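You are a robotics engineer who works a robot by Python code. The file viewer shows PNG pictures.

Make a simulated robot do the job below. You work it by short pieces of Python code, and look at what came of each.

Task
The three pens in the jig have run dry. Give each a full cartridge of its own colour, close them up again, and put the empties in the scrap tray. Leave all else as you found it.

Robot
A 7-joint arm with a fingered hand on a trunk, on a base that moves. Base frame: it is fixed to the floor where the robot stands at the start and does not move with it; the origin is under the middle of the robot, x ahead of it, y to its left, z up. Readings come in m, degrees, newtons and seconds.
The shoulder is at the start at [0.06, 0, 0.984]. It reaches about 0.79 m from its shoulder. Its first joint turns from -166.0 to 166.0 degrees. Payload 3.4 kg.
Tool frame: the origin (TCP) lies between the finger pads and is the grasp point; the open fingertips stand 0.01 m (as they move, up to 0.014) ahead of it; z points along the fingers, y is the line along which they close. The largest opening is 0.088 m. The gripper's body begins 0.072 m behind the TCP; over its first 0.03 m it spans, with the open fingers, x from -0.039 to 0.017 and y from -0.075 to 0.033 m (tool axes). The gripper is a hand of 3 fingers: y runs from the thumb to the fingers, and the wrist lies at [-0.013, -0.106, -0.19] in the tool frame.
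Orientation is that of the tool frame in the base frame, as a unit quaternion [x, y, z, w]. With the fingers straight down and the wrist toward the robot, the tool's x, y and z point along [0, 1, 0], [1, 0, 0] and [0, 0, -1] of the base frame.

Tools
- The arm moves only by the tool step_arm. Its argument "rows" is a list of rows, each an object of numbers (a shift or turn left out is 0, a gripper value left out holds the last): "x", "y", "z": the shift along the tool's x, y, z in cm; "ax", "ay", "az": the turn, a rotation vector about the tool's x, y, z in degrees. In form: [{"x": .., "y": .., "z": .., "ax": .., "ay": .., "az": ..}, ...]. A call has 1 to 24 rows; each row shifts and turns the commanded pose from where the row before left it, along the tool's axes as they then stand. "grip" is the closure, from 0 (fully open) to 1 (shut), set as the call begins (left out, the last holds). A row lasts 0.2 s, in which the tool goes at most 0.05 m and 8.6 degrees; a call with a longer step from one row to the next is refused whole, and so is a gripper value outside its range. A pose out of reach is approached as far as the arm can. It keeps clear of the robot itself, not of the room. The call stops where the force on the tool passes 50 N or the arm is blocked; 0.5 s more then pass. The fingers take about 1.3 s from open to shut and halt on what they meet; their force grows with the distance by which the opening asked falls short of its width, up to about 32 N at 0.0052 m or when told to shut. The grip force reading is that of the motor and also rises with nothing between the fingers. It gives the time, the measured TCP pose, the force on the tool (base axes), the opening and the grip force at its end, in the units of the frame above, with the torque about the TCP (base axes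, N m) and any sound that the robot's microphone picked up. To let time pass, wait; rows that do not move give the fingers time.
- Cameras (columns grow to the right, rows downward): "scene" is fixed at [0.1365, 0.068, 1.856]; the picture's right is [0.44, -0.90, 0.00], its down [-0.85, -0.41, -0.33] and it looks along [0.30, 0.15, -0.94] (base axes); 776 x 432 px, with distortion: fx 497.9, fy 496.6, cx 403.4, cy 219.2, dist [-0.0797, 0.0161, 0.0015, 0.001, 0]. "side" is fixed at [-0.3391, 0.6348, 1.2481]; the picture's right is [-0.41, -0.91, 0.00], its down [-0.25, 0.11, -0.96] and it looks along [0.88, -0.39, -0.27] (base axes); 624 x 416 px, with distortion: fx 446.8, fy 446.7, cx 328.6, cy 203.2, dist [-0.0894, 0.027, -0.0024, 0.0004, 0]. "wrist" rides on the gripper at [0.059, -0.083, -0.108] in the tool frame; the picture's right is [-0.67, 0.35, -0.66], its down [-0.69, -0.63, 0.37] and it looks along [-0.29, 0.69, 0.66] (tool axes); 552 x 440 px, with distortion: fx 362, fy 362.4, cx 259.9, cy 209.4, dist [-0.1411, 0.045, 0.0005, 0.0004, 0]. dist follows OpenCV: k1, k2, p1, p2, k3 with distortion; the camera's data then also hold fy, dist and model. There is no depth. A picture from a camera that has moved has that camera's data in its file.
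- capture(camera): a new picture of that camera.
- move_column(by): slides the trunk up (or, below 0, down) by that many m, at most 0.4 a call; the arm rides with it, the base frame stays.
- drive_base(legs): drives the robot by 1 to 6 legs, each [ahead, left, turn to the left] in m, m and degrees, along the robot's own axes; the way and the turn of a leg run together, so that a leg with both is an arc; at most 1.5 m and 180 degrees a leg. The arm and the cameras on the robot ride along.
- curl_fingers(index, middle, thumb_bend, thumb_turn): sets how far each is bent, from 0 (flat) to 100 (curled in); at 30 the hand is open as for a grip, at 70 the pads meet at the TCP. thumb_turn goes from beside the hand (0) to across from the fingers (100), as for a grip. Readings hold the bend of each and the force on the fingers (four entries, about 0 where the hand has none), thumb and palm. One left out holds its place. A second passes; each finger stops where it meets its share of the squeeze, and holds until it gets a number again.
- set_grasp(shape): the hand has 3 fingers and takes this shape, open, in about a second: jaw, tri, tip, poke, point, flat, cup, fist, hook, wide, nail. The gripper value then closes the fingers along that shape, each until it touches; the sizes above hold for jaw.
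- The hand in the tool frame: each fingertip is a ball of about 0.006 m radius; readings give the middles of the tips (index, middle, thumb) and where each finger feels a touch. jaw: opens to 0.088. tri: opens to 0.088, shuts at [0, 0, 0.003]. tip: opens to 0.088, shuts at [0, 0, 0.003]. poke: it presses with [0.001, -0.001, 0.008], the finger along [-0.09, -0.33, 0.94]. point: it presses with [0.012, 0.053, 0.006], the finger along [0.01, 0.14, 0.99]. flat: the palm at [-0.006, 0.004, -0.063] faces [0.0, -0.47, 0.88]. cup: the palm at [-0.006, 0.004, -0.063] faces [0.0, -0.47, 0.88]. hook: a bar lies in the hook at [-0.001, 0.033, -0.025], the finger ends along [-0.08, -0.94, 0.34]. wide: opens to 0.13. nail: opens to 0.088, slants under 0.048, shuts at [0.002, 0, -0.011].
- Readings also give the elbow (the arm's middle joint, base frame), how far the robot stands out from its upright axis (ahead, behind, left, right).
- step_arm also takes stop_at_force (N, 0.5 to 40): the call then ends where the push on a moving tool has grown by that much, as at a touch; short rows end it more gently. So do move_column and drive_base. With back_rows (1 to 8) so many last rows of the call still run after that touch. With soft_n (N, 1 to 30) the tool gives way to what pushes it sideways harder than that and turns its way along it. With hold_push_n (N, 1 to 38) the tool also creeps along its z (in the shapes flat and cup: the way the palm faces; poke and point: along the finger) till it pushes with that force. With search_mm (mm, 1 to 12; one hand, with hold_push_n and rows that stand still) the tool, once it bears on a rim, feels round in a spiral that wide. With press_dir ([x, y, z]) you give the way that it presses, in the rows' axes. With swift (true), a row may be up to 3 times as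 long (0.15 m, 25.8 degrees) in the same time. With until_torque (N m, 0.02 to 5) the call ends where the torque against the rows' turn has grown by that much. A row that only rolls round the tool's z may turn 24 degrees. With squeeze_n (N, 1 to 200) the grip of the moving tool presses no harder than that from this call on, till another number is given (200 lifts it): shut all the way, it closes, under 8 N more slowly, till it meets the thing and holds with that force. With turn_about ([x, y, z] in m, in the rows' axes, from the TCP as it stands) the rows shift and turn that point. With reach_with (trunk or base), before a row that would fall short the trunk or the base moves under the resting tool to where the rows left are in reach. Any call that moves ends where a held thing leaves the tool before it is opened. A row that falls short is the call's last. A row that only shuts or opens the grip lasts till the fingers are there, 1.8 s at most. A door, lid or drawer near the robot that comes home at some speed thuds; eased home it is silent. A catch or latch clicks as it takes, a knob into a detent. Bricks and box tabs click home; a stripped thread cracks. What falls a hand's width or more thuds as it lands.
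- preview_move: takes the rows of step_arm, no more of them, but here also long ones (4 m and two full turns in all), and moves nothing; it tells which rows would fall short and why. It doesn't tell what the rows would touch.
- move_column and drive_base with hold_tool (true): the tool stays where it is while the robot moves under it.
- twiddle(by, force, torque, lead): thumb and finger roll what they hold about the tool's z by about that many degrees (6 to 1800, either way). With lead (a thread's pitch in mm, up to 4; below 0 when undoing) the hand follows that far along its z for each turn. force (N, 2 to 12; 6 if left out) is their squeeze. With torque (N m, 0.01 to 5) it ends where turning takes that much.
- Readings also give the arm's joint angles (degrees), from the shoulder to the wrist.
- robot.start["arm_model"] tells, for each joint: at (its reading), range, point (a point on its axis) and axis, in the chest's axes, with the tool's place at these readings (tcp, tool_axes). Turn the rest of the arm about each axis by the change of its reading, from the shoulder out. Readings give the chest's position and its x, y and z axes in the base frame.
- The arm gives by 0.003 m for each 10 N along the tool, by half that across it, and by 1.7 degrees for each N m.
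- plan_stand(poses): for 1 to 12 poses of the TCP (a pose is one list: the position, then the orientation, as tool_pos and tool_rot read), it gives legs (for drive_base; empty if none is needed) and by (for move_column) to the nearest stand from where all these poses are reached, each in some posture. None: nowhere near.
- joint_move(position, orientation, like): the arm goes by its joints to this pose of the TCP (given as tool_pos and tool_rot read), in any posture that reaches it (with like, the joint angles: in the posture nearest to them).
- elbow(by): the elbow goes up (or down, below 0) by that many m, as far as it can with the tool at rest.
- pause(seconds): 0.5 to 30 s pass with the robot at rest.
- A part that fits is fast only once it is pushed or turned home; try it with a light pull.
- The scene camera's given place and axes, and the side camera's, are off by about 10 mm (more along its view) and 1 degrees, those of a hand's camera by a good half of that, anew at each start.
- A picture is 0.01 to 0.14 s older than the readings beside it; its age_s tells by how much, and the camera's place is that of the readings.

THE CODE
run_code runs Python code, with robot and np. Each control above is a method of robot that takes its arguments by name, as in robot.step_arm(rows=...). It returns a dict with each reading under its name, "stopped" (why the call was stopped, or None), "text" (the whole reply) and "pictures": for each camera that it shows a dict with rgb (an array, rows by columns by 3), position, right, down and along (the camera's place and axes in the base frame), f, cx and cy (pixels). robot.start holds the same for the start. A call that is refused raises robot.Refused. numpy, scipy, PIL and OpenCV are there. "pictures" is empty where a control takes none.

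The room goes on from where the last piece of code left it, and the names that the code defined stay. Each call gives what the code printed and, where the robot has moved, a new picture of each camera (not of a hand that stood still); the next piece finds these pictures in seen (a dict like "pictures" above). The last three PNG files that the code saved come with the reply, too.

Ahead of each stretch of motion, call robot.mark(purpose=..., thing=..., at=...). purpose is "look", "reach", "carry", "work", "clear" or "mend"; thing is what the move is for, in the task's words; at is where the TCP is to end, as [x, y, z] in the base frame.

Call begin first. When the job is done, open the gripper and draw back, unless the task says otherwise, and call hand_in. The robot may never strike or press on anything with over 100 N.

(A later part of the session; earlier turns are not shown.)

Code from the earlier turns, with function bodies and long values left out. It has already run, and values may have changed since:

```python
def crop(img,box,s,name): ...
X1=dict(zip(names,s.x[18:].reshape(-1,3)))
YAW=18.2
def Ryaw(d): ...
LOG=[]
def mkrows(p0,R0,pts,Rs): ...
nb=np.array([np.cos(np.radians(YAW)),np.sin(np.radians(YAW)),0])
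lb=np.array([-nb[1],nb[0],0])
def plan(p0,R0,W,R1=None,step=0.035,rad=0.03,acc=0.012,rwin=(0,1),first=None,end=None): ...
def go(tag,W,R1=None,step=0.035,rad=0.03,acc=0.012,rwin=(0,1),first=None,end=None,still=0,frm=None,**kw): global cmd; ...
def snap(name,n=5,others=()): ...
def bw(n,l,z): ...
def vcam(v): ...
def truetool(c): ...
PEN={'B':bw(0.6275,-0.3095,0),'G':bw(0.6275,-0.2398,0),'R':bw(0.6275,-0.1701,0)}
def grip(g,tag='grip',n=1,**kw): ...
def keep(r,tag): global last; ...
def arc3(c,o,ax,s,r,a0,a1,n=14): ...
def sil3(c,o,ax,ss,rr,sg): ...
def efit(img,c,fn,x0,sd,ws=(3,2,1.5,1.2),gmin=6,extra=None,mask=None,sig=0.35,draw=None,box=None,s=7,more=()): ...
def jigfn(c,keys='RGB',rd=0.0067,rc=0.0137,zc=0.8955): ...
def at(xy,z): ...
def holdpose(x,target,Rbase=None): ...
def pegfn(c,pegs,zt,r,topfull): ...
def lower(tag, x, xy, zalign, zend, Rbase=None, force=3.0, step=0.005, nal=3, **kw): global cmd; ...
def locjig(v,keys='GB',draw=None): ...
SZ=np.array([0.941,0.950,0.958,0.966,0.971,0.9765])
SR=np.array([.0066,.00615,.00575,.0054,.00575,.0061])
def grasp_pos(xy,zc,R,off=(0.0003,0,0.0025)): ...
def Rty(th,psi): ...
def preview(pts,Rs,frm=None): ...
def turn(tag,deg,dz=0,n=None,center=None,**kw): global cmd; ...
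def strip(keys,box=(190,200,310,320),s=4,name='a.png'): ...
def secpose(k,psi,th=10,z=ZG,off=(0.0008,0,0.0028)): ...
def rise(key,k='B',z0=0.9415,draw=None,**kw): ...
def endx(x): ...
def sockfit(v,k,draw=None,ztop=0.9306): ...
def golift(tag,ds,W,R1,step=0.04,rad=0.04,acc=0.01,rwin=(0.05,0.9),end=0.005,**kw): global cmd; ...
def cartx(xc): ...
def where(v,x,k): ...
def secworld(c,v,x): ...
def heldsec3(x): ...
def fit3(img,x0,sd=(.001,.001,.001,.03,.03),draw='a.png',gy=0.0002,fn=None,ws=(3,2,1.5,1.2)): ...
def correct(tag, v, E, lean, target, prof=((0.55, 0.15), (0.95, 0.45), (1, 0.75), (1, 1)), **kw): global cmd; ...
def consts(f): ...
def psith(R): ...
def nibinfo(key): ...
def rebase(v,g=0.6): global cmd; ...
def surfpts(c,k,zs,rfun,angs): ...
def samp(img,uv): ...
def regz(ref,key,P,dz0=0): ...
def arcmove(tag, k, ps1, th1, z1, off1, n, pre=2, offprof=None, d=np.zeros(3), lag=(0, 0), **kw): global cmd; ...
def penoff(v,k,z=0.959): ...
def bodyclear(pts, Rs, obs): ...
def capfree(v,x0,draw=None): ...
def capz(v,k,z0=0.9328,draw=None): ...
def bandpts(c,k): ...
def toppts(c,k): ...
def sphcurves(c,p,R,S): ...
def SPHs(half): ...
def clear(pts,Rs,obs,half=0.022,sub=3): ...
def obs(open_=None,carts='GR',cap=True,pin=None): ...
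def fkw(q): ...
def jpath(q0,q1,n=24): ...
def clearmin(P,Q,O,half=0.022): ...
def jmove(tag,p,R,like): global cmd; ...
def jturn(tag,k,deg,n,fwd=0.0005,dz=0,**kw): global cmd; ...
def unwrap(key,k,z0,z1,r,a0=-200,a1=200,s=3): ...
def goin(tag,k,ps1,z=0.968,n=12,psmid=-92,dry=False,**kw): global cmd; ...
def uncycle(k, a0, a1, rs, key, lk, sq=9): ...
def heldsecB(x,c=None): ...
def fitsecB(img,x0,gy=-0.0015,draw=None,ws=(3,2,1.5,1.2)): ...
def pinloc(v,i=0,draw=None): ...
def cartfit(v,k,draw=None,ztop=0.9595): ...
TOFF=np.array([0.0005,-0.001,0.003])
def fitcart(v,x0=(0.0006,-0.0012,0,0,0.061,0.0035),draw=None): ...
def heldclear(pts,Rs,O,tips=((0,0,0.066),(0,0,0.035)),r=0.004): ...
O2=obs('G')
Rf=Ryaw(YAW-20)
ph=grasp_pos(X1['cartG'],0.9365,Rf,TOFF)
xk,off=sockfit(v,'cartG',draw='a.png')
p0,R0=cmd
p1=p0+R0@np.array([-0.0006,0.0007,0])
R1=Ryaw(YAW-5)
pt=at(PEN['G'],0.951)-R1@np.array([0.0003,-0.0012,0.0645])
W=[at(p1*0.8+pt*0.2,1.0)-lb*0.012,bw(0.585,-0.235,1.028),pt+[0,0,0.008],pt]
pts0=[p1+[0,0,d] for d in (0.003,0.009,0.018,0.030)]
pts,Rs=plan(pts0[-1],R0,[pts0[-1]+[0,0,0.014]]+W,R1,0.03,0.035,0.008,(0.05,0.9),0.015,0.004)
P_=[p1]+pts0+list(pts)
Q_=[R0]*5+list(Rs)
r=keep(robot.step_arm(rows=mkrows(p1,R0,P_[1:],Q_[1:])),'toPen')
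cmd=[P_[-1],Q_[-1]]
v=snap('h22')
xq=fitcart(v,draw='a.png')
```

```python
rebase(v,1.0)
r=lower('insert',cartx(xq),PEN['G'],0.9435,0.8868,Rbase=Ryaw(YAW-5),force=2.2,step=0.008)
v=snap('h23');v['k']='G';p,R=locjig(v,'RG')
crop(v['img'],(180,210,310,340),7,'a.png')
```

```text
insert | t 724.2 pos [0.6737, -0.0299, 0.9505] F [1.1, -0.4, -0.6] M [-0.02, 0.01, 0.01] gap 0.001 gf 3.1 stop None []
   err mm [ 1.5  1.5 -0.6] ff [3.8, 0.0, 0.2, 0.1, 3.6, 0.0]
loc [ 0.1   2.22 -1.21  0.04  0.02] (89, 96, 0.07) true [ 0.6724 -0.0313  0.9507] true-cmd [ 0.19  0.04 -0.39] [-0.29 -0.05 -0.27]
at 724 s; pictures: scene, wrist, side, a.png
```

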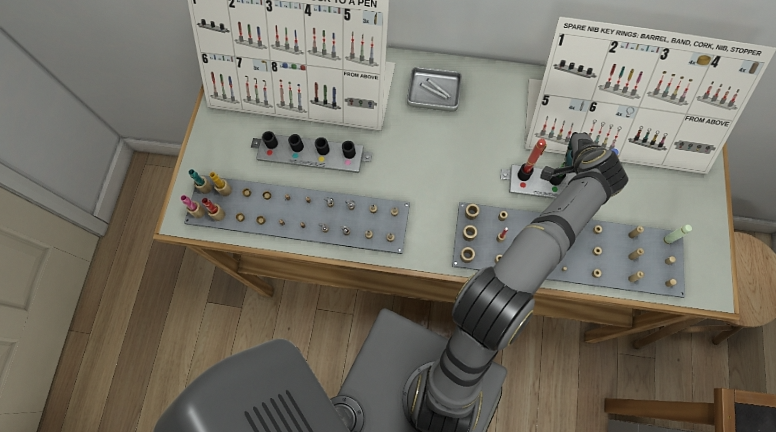

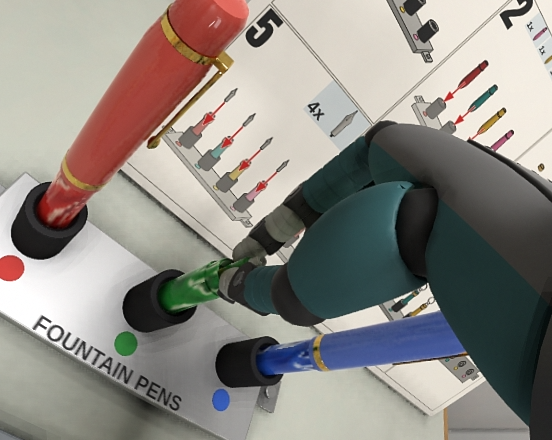

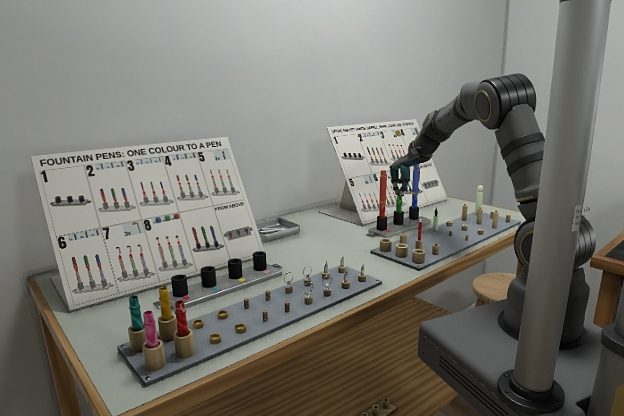

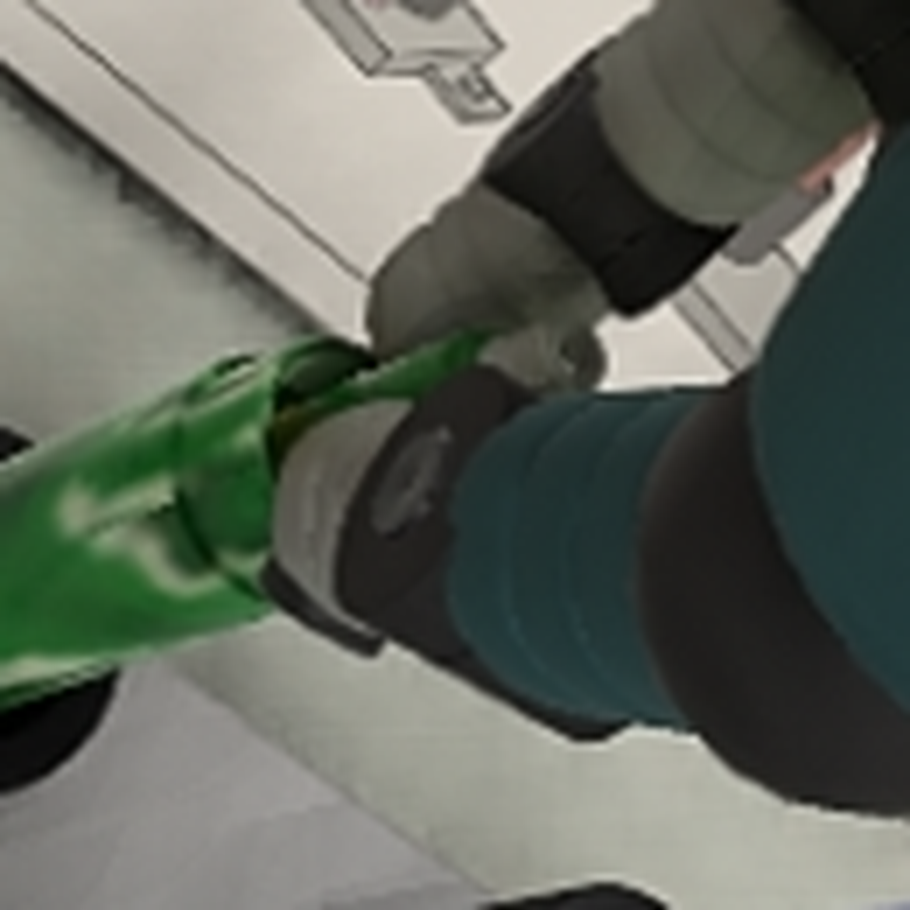

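```python
robot.mark(purpose='clear',thing='full green cartridge',at=list(cmd[0]+[0,0,0.03]))
r=grip(0.66,'open')
v=snap('h24');v['k']='G';locjig(v,'RG');xcG=cartfit(v,'G',draw='a.png');rebase(v,1.0)
# section on its pin: foot at 0.859+0.0058, waist 25 mm higher
Rs0=Rty(10,0);SO=np.array([0.0005,-0.001,0.0028]);ZP=0.859+0.0058+0.0262
pp=grasp_pos(X1['pin0'],ZP,Rs0,SO)
robot.mark(purpose='reach',thing='green pen section',at=list(pp))
r=golift('toSec',[0.006,0.016,0.028],[at(cmd[0]*0.5+pp*0.5,0.985),at(pp,0.955),pp+[0,0,0.012]],Rs0,step=0.03,rad=0.03,end=0.005)
v=snap('h25');p,R=pinloc(v,0,draw='b.png')
```

```text
open | t 725.6 pos [0.6737, -0.0299, 0.9505] F [0.1, -0.1, -0.4] M [-0.03, 0.02, -0.02] gap 0.0284 gf 0.0 stop None ['mean force: [0.02, -0.13, 0.18]']
   tips [[-0.0006, 0.0208, 0.0034], [-0.0077, -0.0025, -0.0404], [-0.0008, -0.0215, 0.003]] ff [0.1, 0.1, 0.1, 0.0, 0.1, 0.0]
loc [ 0.02  2.22 -1.29  0.04  0.02] (89, 96, 0.06) true [ 0.6724 -0.0313  0.9507] true-cmd [ 0.16  0.04 -0.31] [-0.29 -0.05 -0.27]
cart off axis at z .948 [-1.1  -0.25 -0.03] [0.31 0.11 0.37] (38, 38, 0.26)
toSec | t 728.2 pos [0.5815, -0.0889, 0.906] F [0.3, 0.0, 0.1] M [-0.03, -0.02, 0.02] gap 0.0289 gf 0.2 stop None []
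   rows 11 [[-0.0006, 0.0208, 0.0034], [-0.0062, -0.0029, -0.0395], [-0.0008, -0.0215, 0.003]] [0.1, 0.1, 0.0, 0.0, 0.0, 0.0] [2.3, 17.6, -26.1, 105.7, 55.0, 49.5, -74.6]
pins [ 0.51  0.3  -3.36  0.17 -0.25] (69, 76, 0.18) true-cmd [-1.34  0.74  4.38]
at 728 s; pictures: scene, wrist, side, a.png, b.png
```

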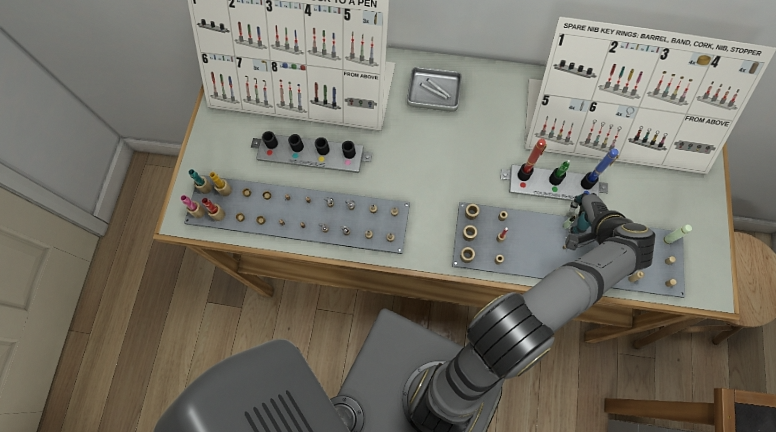

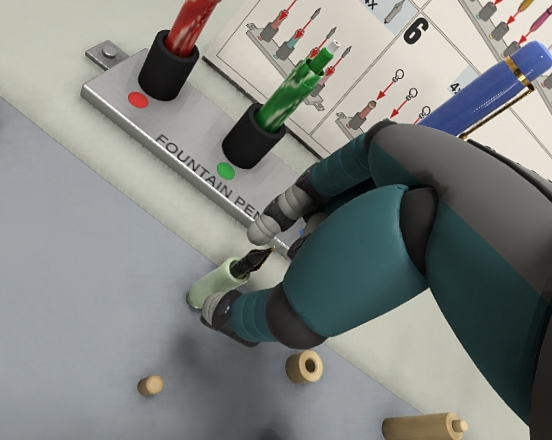

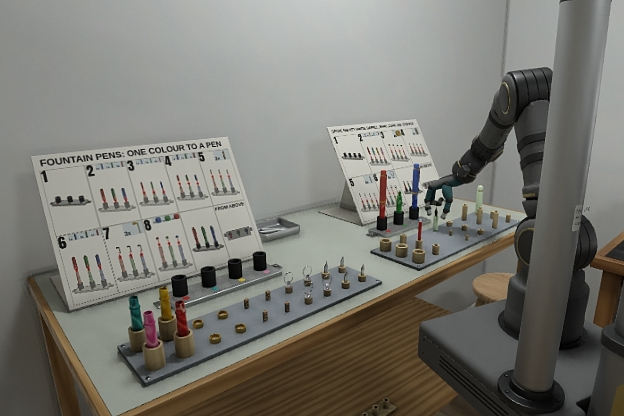

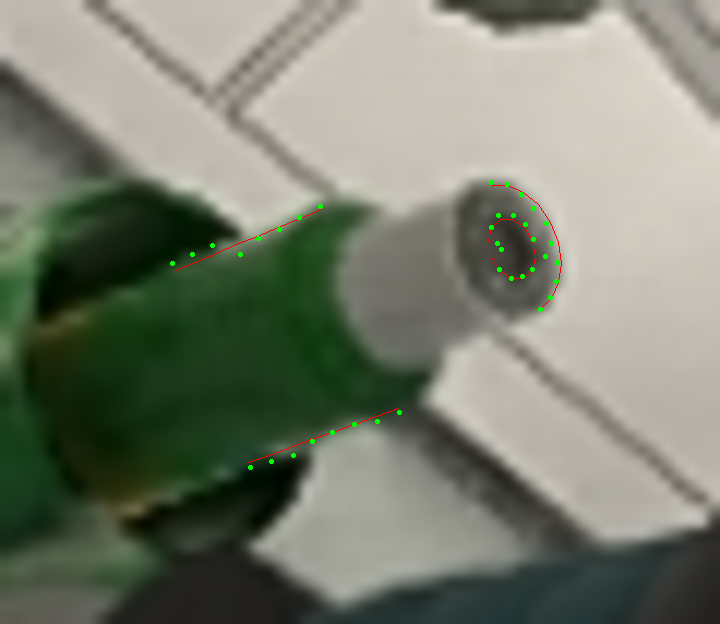

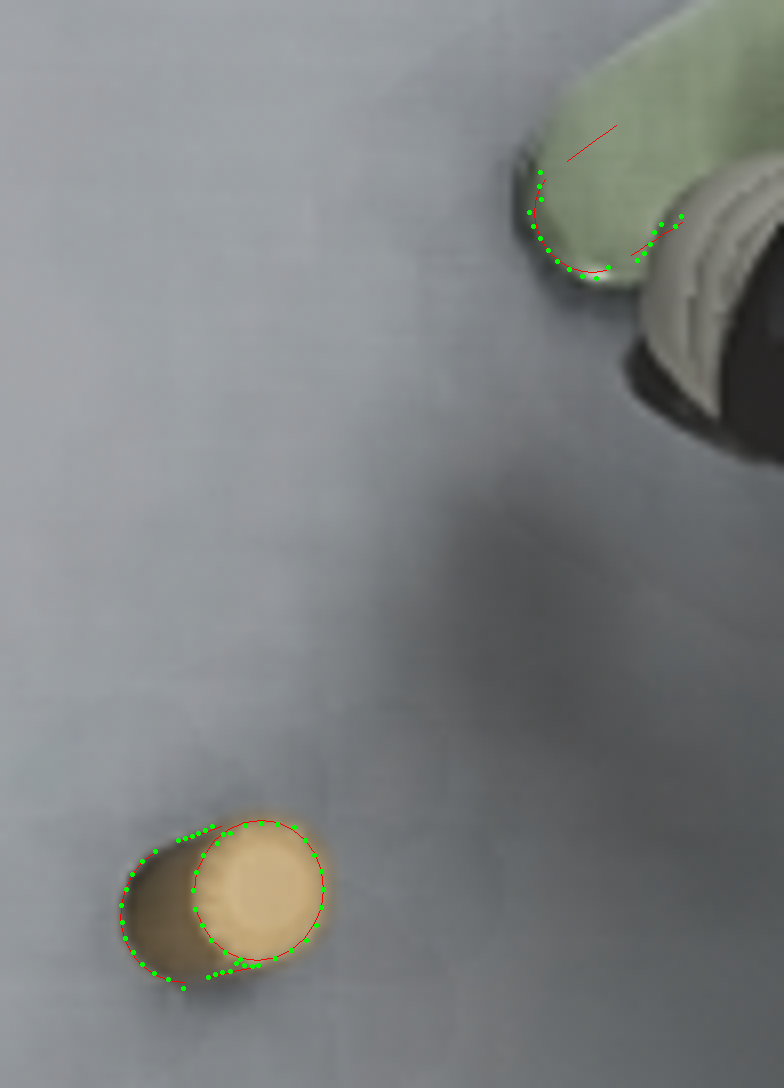

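```python
def secstand(v,xy,draw=None,jig='RG'):
    c=vcam(v)
    def fn0(x): return jigfn(c,jig,0.0064,0.0138)(x)+pegfn(c,[X1['pin1']],0.859,0.0034,[True])(np.r_[x[:3],0,0.0002])
    x,err,q=efit(v['img'],c,fn0,np.zeros(5),[.0015,.0015,.0007,.0001,.0001]);v['true']=dict(c,t=c['t']-x[:3]);c=v['true'];p,R=truetool(c)
    print('loc',(x*1000).round(2),q,'true-cmd',((p-cmd[0])*1000).round(2))
    def fn(x):
        o=at(xy,0.8648)+x[:3];ax=np.array([x[3],x[4],1.]);ss=np.linspace(0.001,0.034,20)
        return [arc3(c,o,ax,-0.0058,.0053,-40,45,12),arc3(c,o,ax,0,.0066,-85,-55,6),arc3(c,o,ax,0.0357,.0042,-80,20,n=12),arc3(c,o,ax,0.0352,.0060,-135,-100,n=8),arc3(c,o,ax,0.0352,.0060,85,120,n=6),
            sil3(c,o,ax,ss,np.interp(ss,SZ-0.941,SR),-1),sil3(c,o,ax,ss[11:],np.interp(ss[11:],SZ-0.941,SR),1)]
    x,err,q=efit(v['img'],c,fn,np.zeros(5),[.0005,.0005,.0003,.03,.03],draw=draw)
    G=at(xy,0.8648)+x[:3]+np.array([x[3],x[4],1])*0.0262
    print('sec',(x[:3]*1000).round(2),np.degrees(x[3:]).round(2),q,'waist in tool',(R.T@(G-p)*1000).round(2));return G,x
G,xst=secstand(v,X1['pin0'],draw='a.png')
```

```text
loc [-0.53  0.8   0.16  0.11 -0.03] (146, 146, 0.13) true-cmd [-0.3   0.24  0.86]
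sec [-0.03  0.57  0.35] [ 0.37 -1.36] (68, 73, 0.26) waist in tool [-2.07 -0.66 15.05]
at 728 s; pictures: a.png
```

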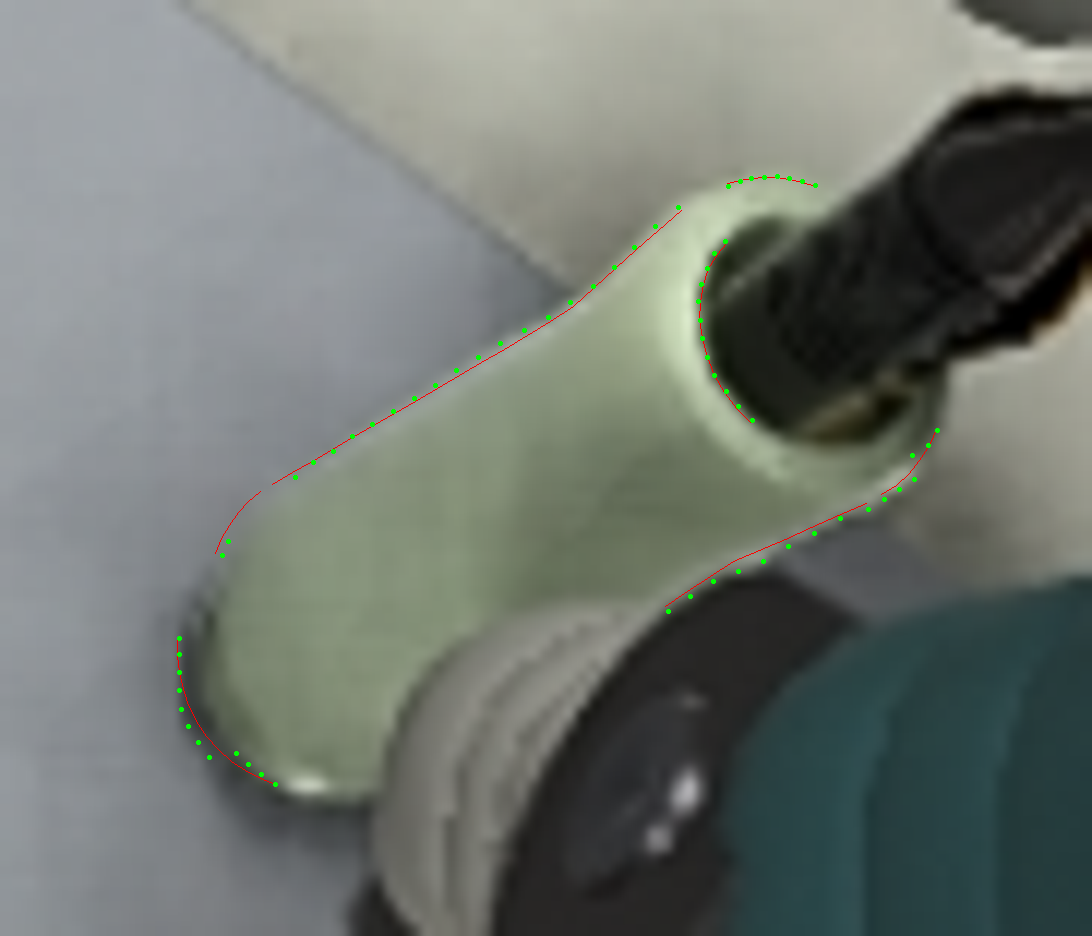

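```python
p,R=truetool(v['true']);cmd=[p,R]
p1=G-R@SO
r=go('down',[p1],None,step=0.006,acc=0.003,grip=0.74)
v=snap('h26');G,xst=secstand(v,X1['pin0'],draw='a.png')
```

```text
down | t 729.5 pos [0.5812, -0.0888, 0.8943] F [-0.2, -0.4, 0.5] M [0.02, 0.04, 0.04] gap 0.0251 gf 0.0 stop None []
   rows 4 err mm [0.  0.6 0.3] rot err [-0.02  0.09 -0.05] q [3.0, 18.9, -25.4, 106.4, 56.8, 48.5, -76.8]
loc [-0.33  0.97 -0.13  0.1   0.02] (146, 146, 0.15) true-cmd [ 0.16 -0.46  0.5 ]
sec [ 0.21  0.6  -0.  ] [ 0.76 -1.37] (68, 73, 0.24) waist in tool [ 0.72 -0.59  3.71]
at 730 s; pictures: scene, wrist, side, a.png
```

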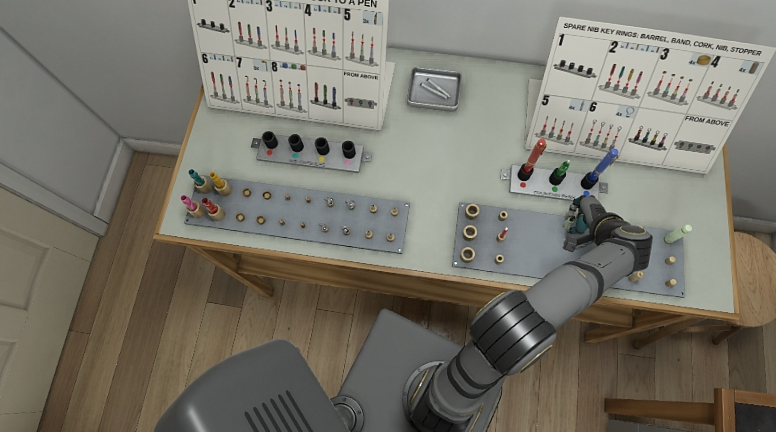

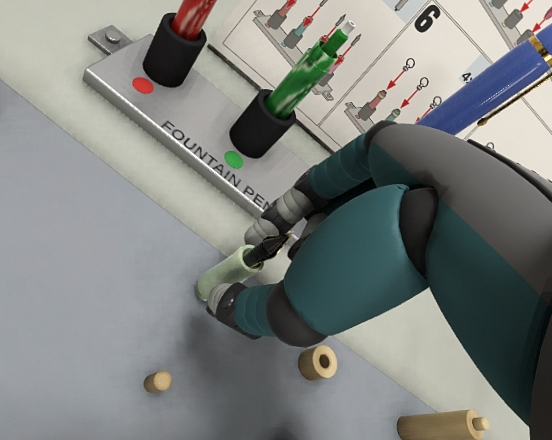

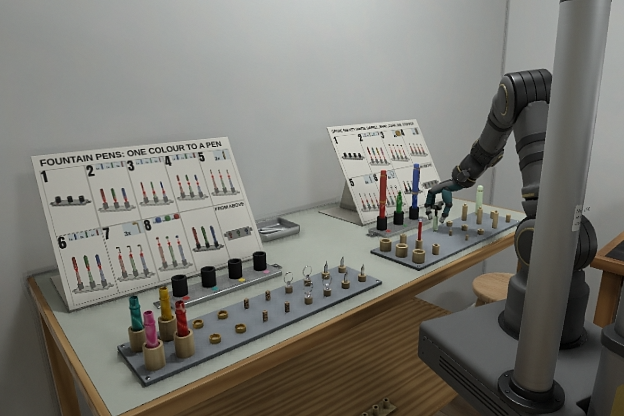

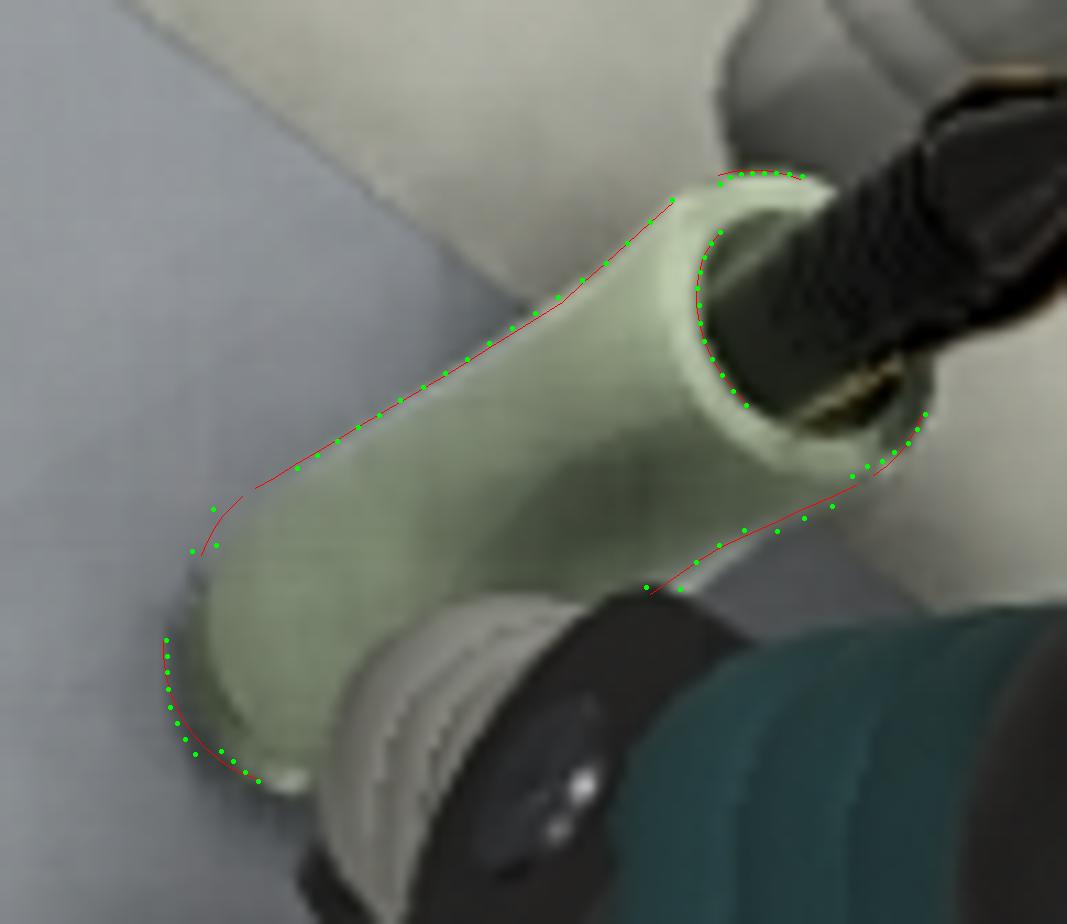

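```python
r=grip(1,n=2,squeeze_n=4);print(r['touch'])
if min(r['finger forces'][0],r['finger forces'][4])<2: r=grip(1,n=2,squeeze_n=4)
v=snap('h27');xb=fitsecB(v['img'],[-0.004,-0.001,0.0295,0.176,0,0],gy=-0.001)
NIP=at(PEN['G'],0.9595)+np.r_[xcG[:2]*1.15,0]
pt,R1=holdpose(endx(xb),NIP*[1,1,0]+[0,0,0.9665],Ryaw(YAW+25))
robot.mark(purpose='carry',thing='green pen section',at=list(pt-[0,0,0.027]))
p1,R0=cmd
W=[at(p1*0.7+pt*0.3,0.985),at(p1*0.15+pt*0.85,1.012),pt]
pts0=[p1+[0,0,d] for d in (0.003,0.009,0.018)]
pts,Rs=plan(pts0[-1],R0,[pts0[-1]+[0,0,0.012]]+W,R1,0.025,0.035,0.005,(0.05,0.9),0.012,0.004)
P_=[p1]+pts0+list(pts);Q_=[R0]*4+list(Rs)
O3=obs('G',carts='R');O3['penG']=(PEN['G'],0.0075,0.9595)
print(len(P_),{k:x for k,x in clear(P_,Q_,O3,half=0.012).items() if x[0]<50});print({k:x for k,x in heldclear(P_,Q_,O3,tips=((-0.005,-0.001,0.031),),r=0.005).items() if x<50})
r=keep(robot.step_arm(rows=mkrows(p1,R0,P_[1:],Q_[1:])),'toPen');cmd=[P_[-1],Q_[-1]];print(r['finger forces'],r.get('touch'),r['joint angles'])
v=snap('h28',others=('side',));v['k']='G';locjig(v,'RG');xb=fitsecB(v['img'],xb,gy=-0.001,draw='a.png');E=where(v,endx(xb),'G');print((E-NIP)*1000)
crop(v['side'],(380,155,425,215),16,'b.png')
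```

```text
grip | t 731.0 pos [0.5811, -0.0888, 0.8945] F [-1.0, 0.3, 0.5] M [0.03, -0.04, 0.0] gap 0.005 gf 4.3 stop None ['mean force: [0.12, -0.08, 0.35]']
   tips [[0.0014, 0.009, 0.0037], [-0.0069, -0.0033, -0.0451], [-0.0003, -0.0104, 0.0034]] ff [4.5, 0.0, 0.0, 0.0, 4.6, 0.0]
[[0.0006, 0.0041, 0.0039], None, [0.0003, -0.0068, 0.0026]]
foot [-2.71 -2.14 29.19] +- [0.19 0.26 0.45] tilt deg [9.31 1.75] at grip [ 1.59 -1.34] (69, 73, 0.24)
14 {'penB': (37, 7.7, 4), 'penG': (32, 13.0, 1), 'penR': (43, 13.0, 0)}
{'penG': 6}
toPen | t 734.0 pos [0.6727, -0.0324, 1.0002] F [0.5, -0.3, 0.3] M [-0.02, -0.01, -0.01] gap 0.0051 gf 4.0 stop None []
[4.5, 0.0, 0.0, 0.0, 4.5, 0.0] [[0.0012, 0.005, 0.0043], None, [0.0008, -0.0068, 0.0032]] [6.0, 38.6, -19.4, 56.7, 51.5, 79.3, -67.4]
loc [ 0.5   1.41 -0.01  0.   -0.02] (96, 96, 0.07) true [ 0.6718 -0.0329  1.0007] true-cmd [-0.26 -0.19 -0.89] [0.35 0.12 0.43]
foot [-3.57 -2.35 29.3 ] +- [0.19 0.26 0.45] tilt deg [11.24  3.12] at grip [ 1.66 -0.92] (73, 73, 0.21)
end off axis mm [-1.15 -1.27 24.36] lean deg [-0.23  1.97]
[ 0.1216 -0.9768  5.8579]
at 734 s; pictures: scene, wrist, side, a.png, b.png
```

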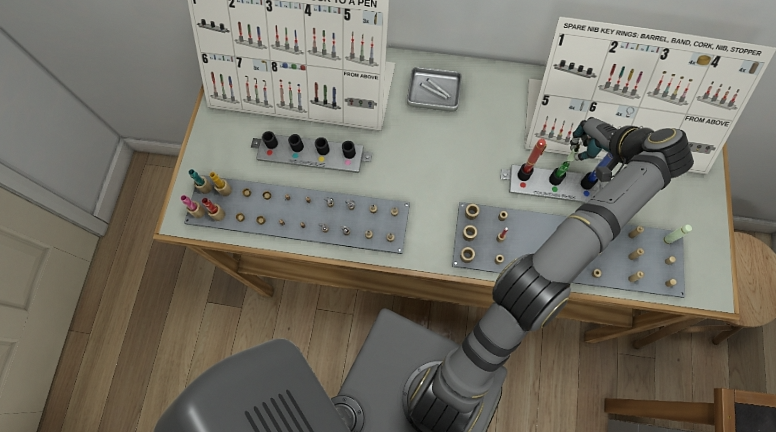

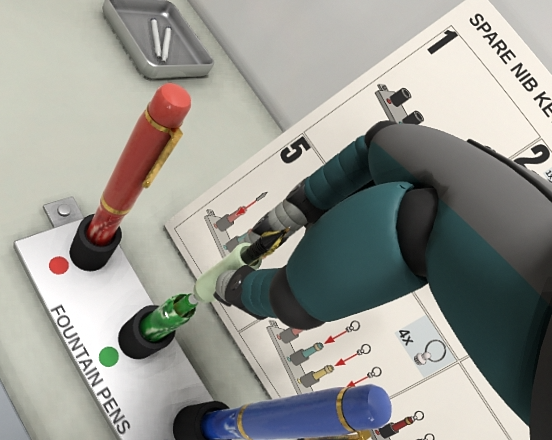

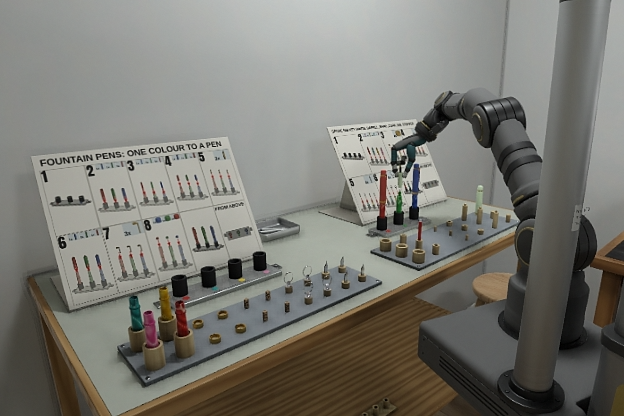

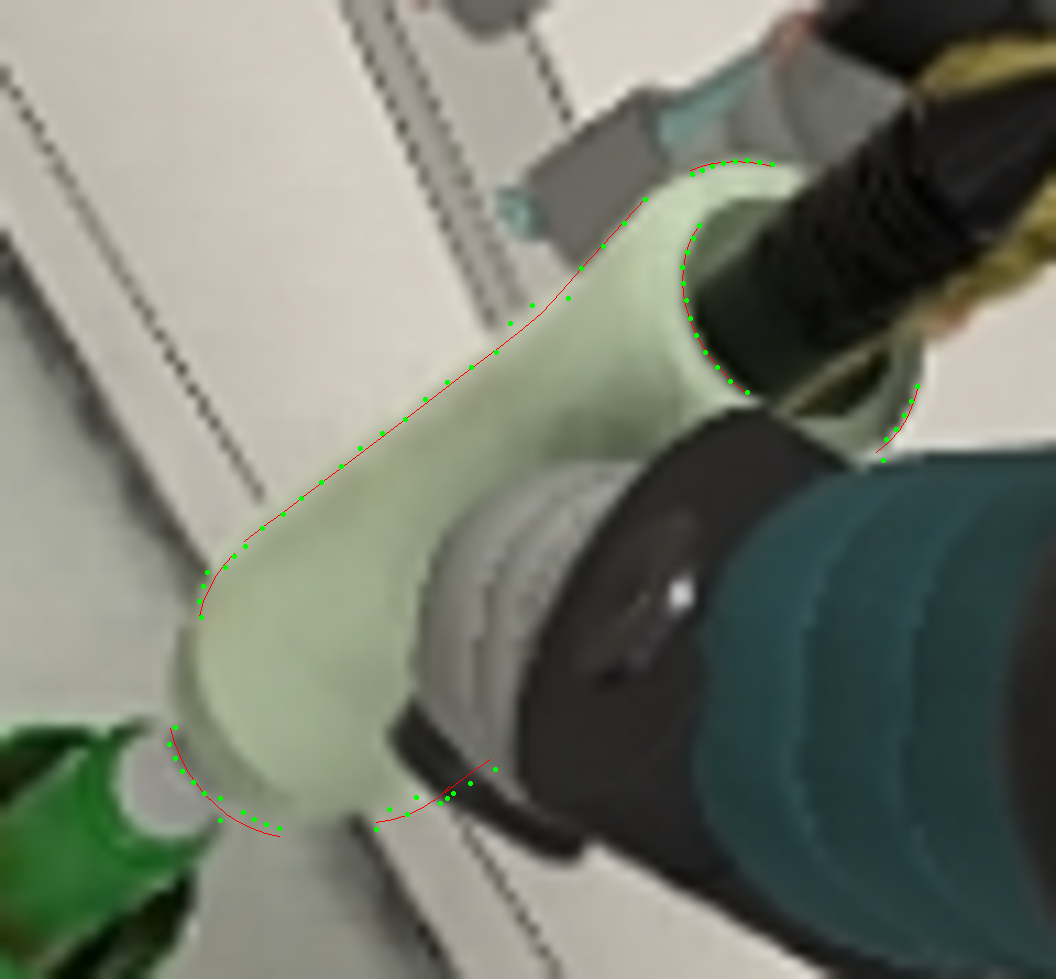

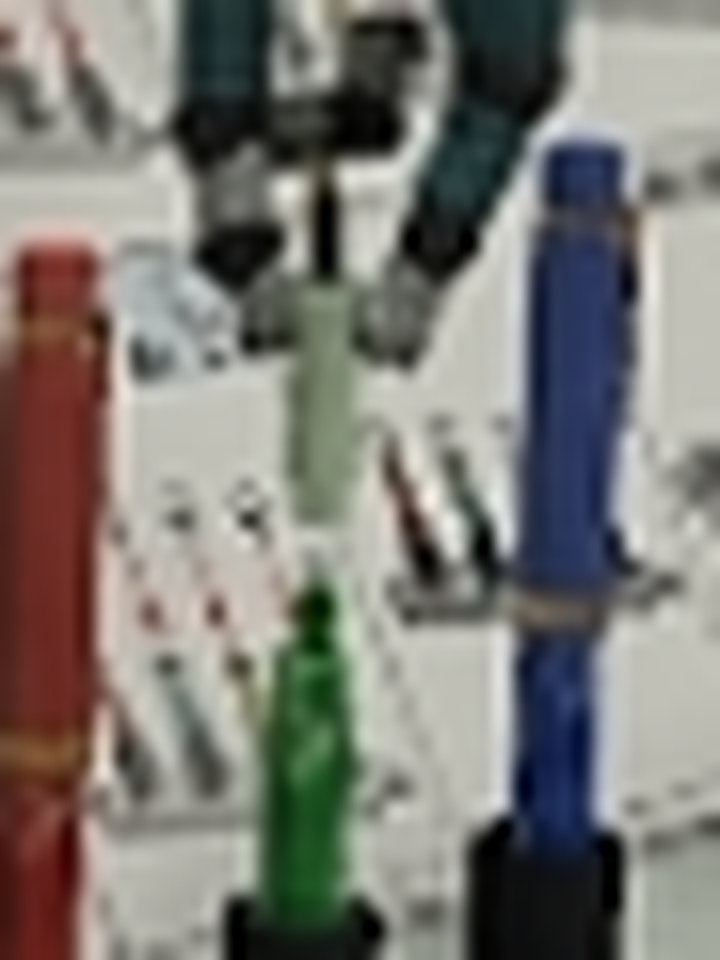

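```python
T=at(PEN['G'],0.9445)+[-0.0005,-0.0003,0]
r=correct('down',v,E,(-0.2,1.6),T,prof=((0.55,0.05),(0.95,0.14),(1,0.27),(1,0.42),(1,0.58),(1,0.74),(1,0.89),(1,1)),stop_at_force=2.5)
v=snap('h29',others=('side',));v['k']='G';locjig(v,'RG');xb=fitsecB(v['img'],xb,gy=-0.001,draw='a.png');E=where(v,endx(xb),'G')
```

```text
down | t 736.1 pos [0.6729, -0.0326, 0.9795] F [-0.3, 0.2, -0.6] M [-0.01, 0.0, -0.04] gap 0.0051 gf 4.0 stop None []
   [4.5, 0.0, 0.0, 0.0, 4.5, 0.0] [[0.0012, 0.005, 0.0043], None, [0.0009, -0.0057, 0.0032]]
loc [ 1.47  1.43 -0.29  0.01  0.  ] (96, 96, 0.06) true [ 0.6724 -0.0334  0.9797] true-cmd [-0.2  -0.44 -0.11] [-0.53 -0.16 -0.03]
foot [-3.37 -2.1  28.9 ] +- [0.2  0.27 0.48] tilt deg [11.18  2.19] at grip [ 1.75 -1.1 ] (73, 73, 0.16)
end off axis mm [-0.45 -0.74  3.83] lean deg [-0.82  0.22]
at 736 s; pictures: scene, wrist, side, a.png
```

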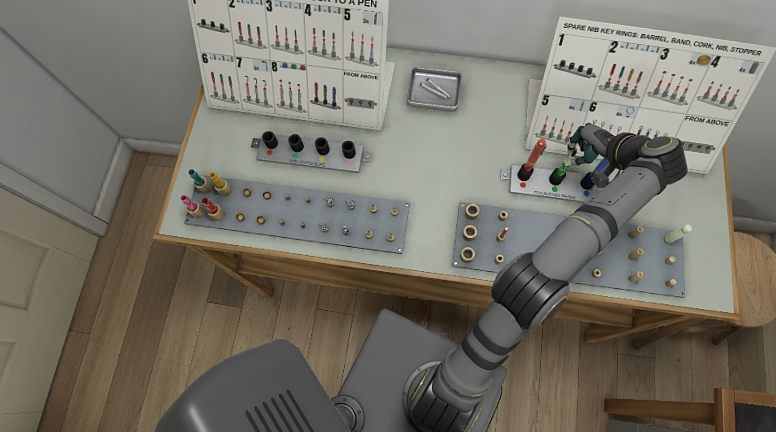

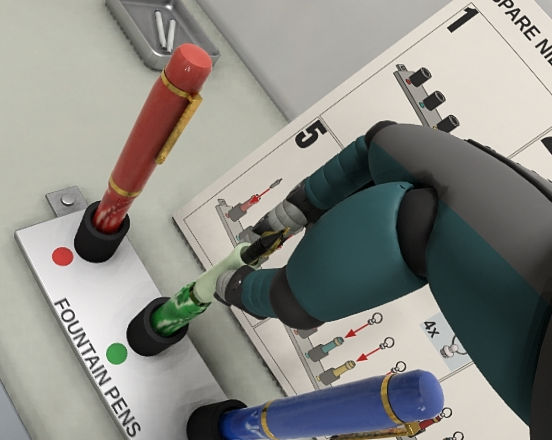

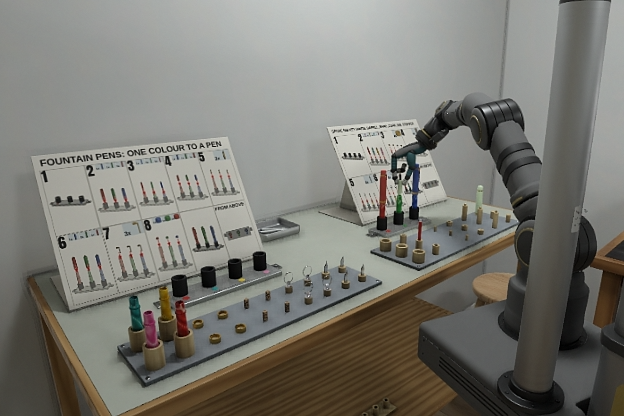

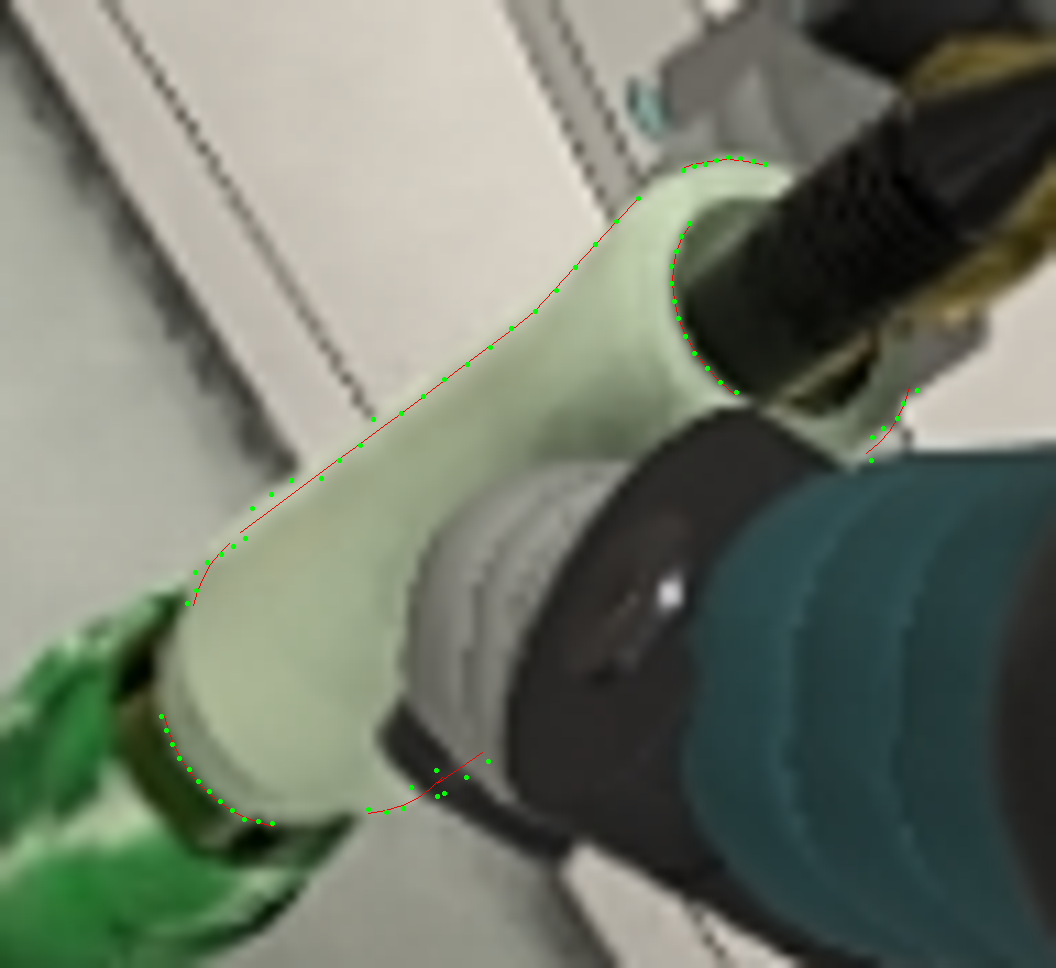

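```python
T=at(PEN['G'],0.9392)+[0.0001,0.0001,0]
r=correct('inMouth',v,E,(-0.6,0.2),T,prof=((0.7,0.12),(1,0.35),(1,0.6),(1,0.82),(1,1)),stop_at_force=2.5)
v=snap('h30');v['k']='G';locjig(v,'RG');xb=fitsecB(v['img'],xb,gy=-0.001,draw='a.png');E=where(v,endx(xb),'G')
```

```text
inMouth | t 737.3 pos [0.6744, -0.0312, 0.9754] F [-1.6, -0.7, -0.9] M [0.0, 0.01, -0.03] gap 0.0051 gf 4.0 stop None []
   [3.8, 0.1, 0.1, 0.1, 5.4, 0.0] [[0.0016, 0.0049, 0.0035], None, [0.0013, -0.007, 0.0028]]
loc [ 1.14  1.63 -0.24  0.02  0.  ] (96, 96, 0.08) true [ 0.6739 -0.0331  0.9751] true-cmd [ 0.66 -0.46  1.07] [ 0.04  0.14 -0.01]
foot [-4.1  -0.5  30.36] +- [0.19 0.27 0.46] tilt deg [12.19  0.44] at grip [ 1.81 -0.28] (72, 73, 0.18)
end off axis mm [ 2.38  0.53 -2.24] lean deg [-2.02 -0.46]
at 737 s; pictures: scene, wrist, side, a.png
```

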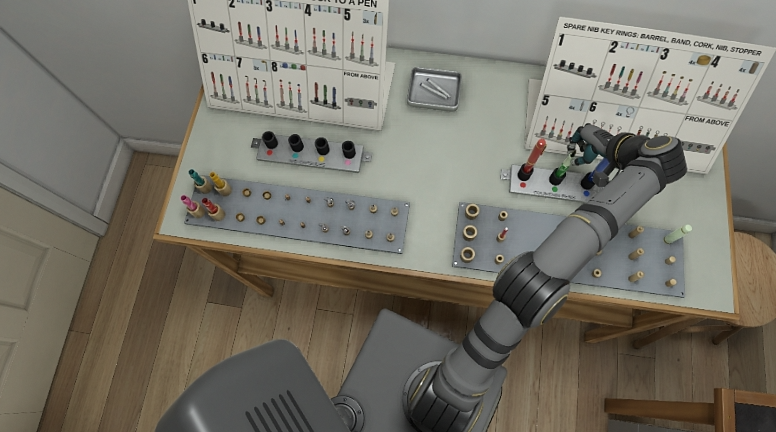

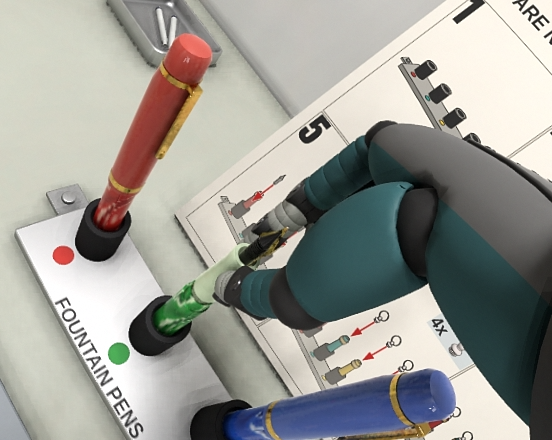

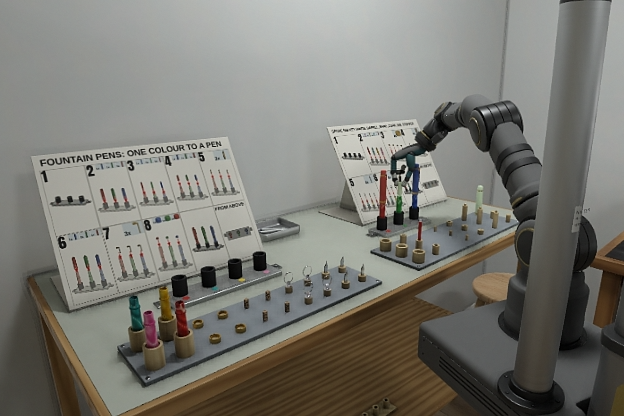

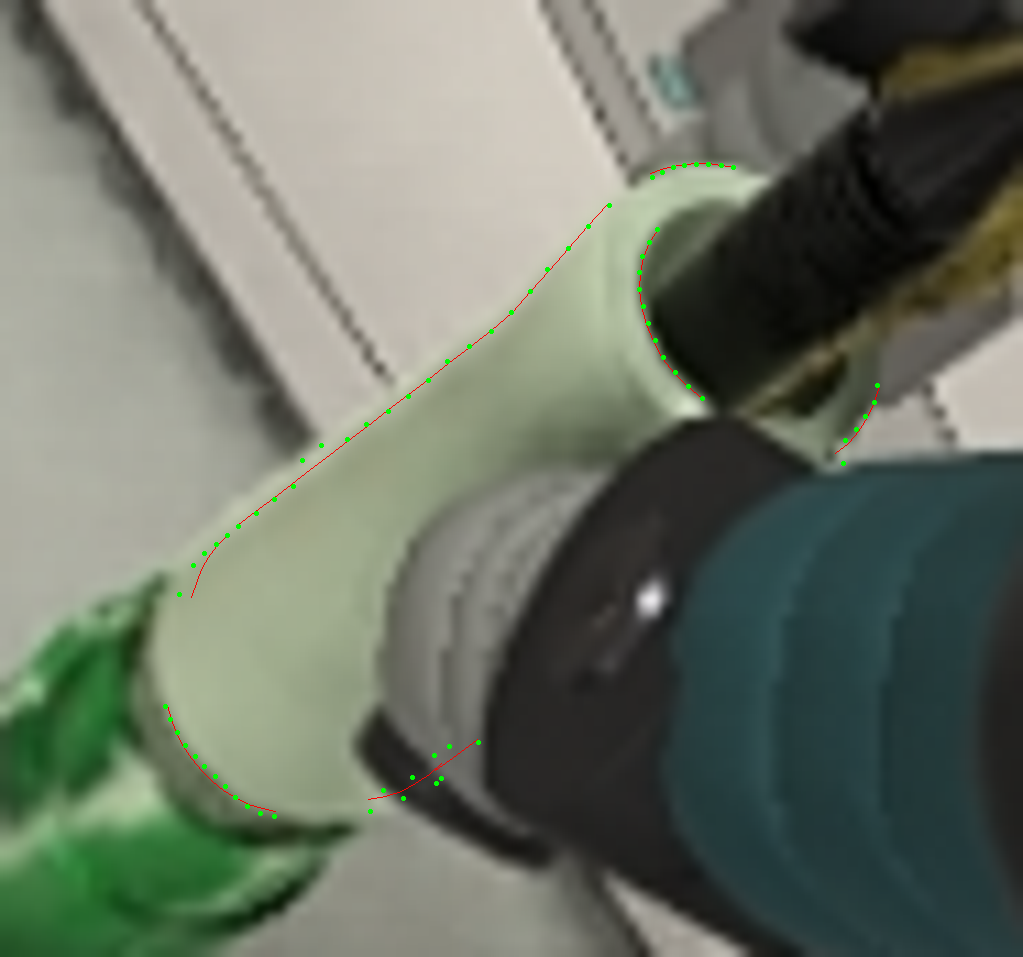

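```python
x=rise('h30','G',0.9458,draw=None,sides=((0.004,0.034),None),foot=(-75,30),far=(-130,-100),inner=(-80,-10))
rebase(v,0.5)
ps,th=psith(cmd[1]);print(ps,th)
robot.mark(purpose='work',thing='green pen section',at=list(secpose('G',-130,10,0.970)[0]))
r=turn('start',-130-ps,dz=-0.0015,n=20,center=at(PEN['G'],0.97),squeeze_n=7)
v=snap('i0');v['k']='G';locjig(v,'GB')
strip(['h30','i0'],box=(150,210,310,350),s=5)
```

```text
h30 [-0.44 -0.52  5.13] -0.06 [0.17 0.1  0.26] (54, 54, 0.17)
25.184709559296156 11.078287675203315
start | t 741.8 pos [0.668, -0.029, 0.9739] F [-1.8, 0.4, 0.2] M [-0.04, 0.05, 0.0] gap 0.0042 gf 7.0 stop None []
   tips [[0.0014, 0.0087, 0.0037], [-0.0074, -0.0015, -0.0492], [0.0014, -0.0107, 0.0028]] ff [7.7, 0.0, 0.1, 0.0, 6.9, 0.0]
loc [ 0.85  1.02  0.02 -0.02 -0.02] (87, 96, 0.09) true [ 0.6678 -0.0309  0.9743] true-cmd [-0.39  1.01  1.16] [ 0.07 -0.11 -0.32]
at 742 s; pictures: scene, wrist, side, a.png
```

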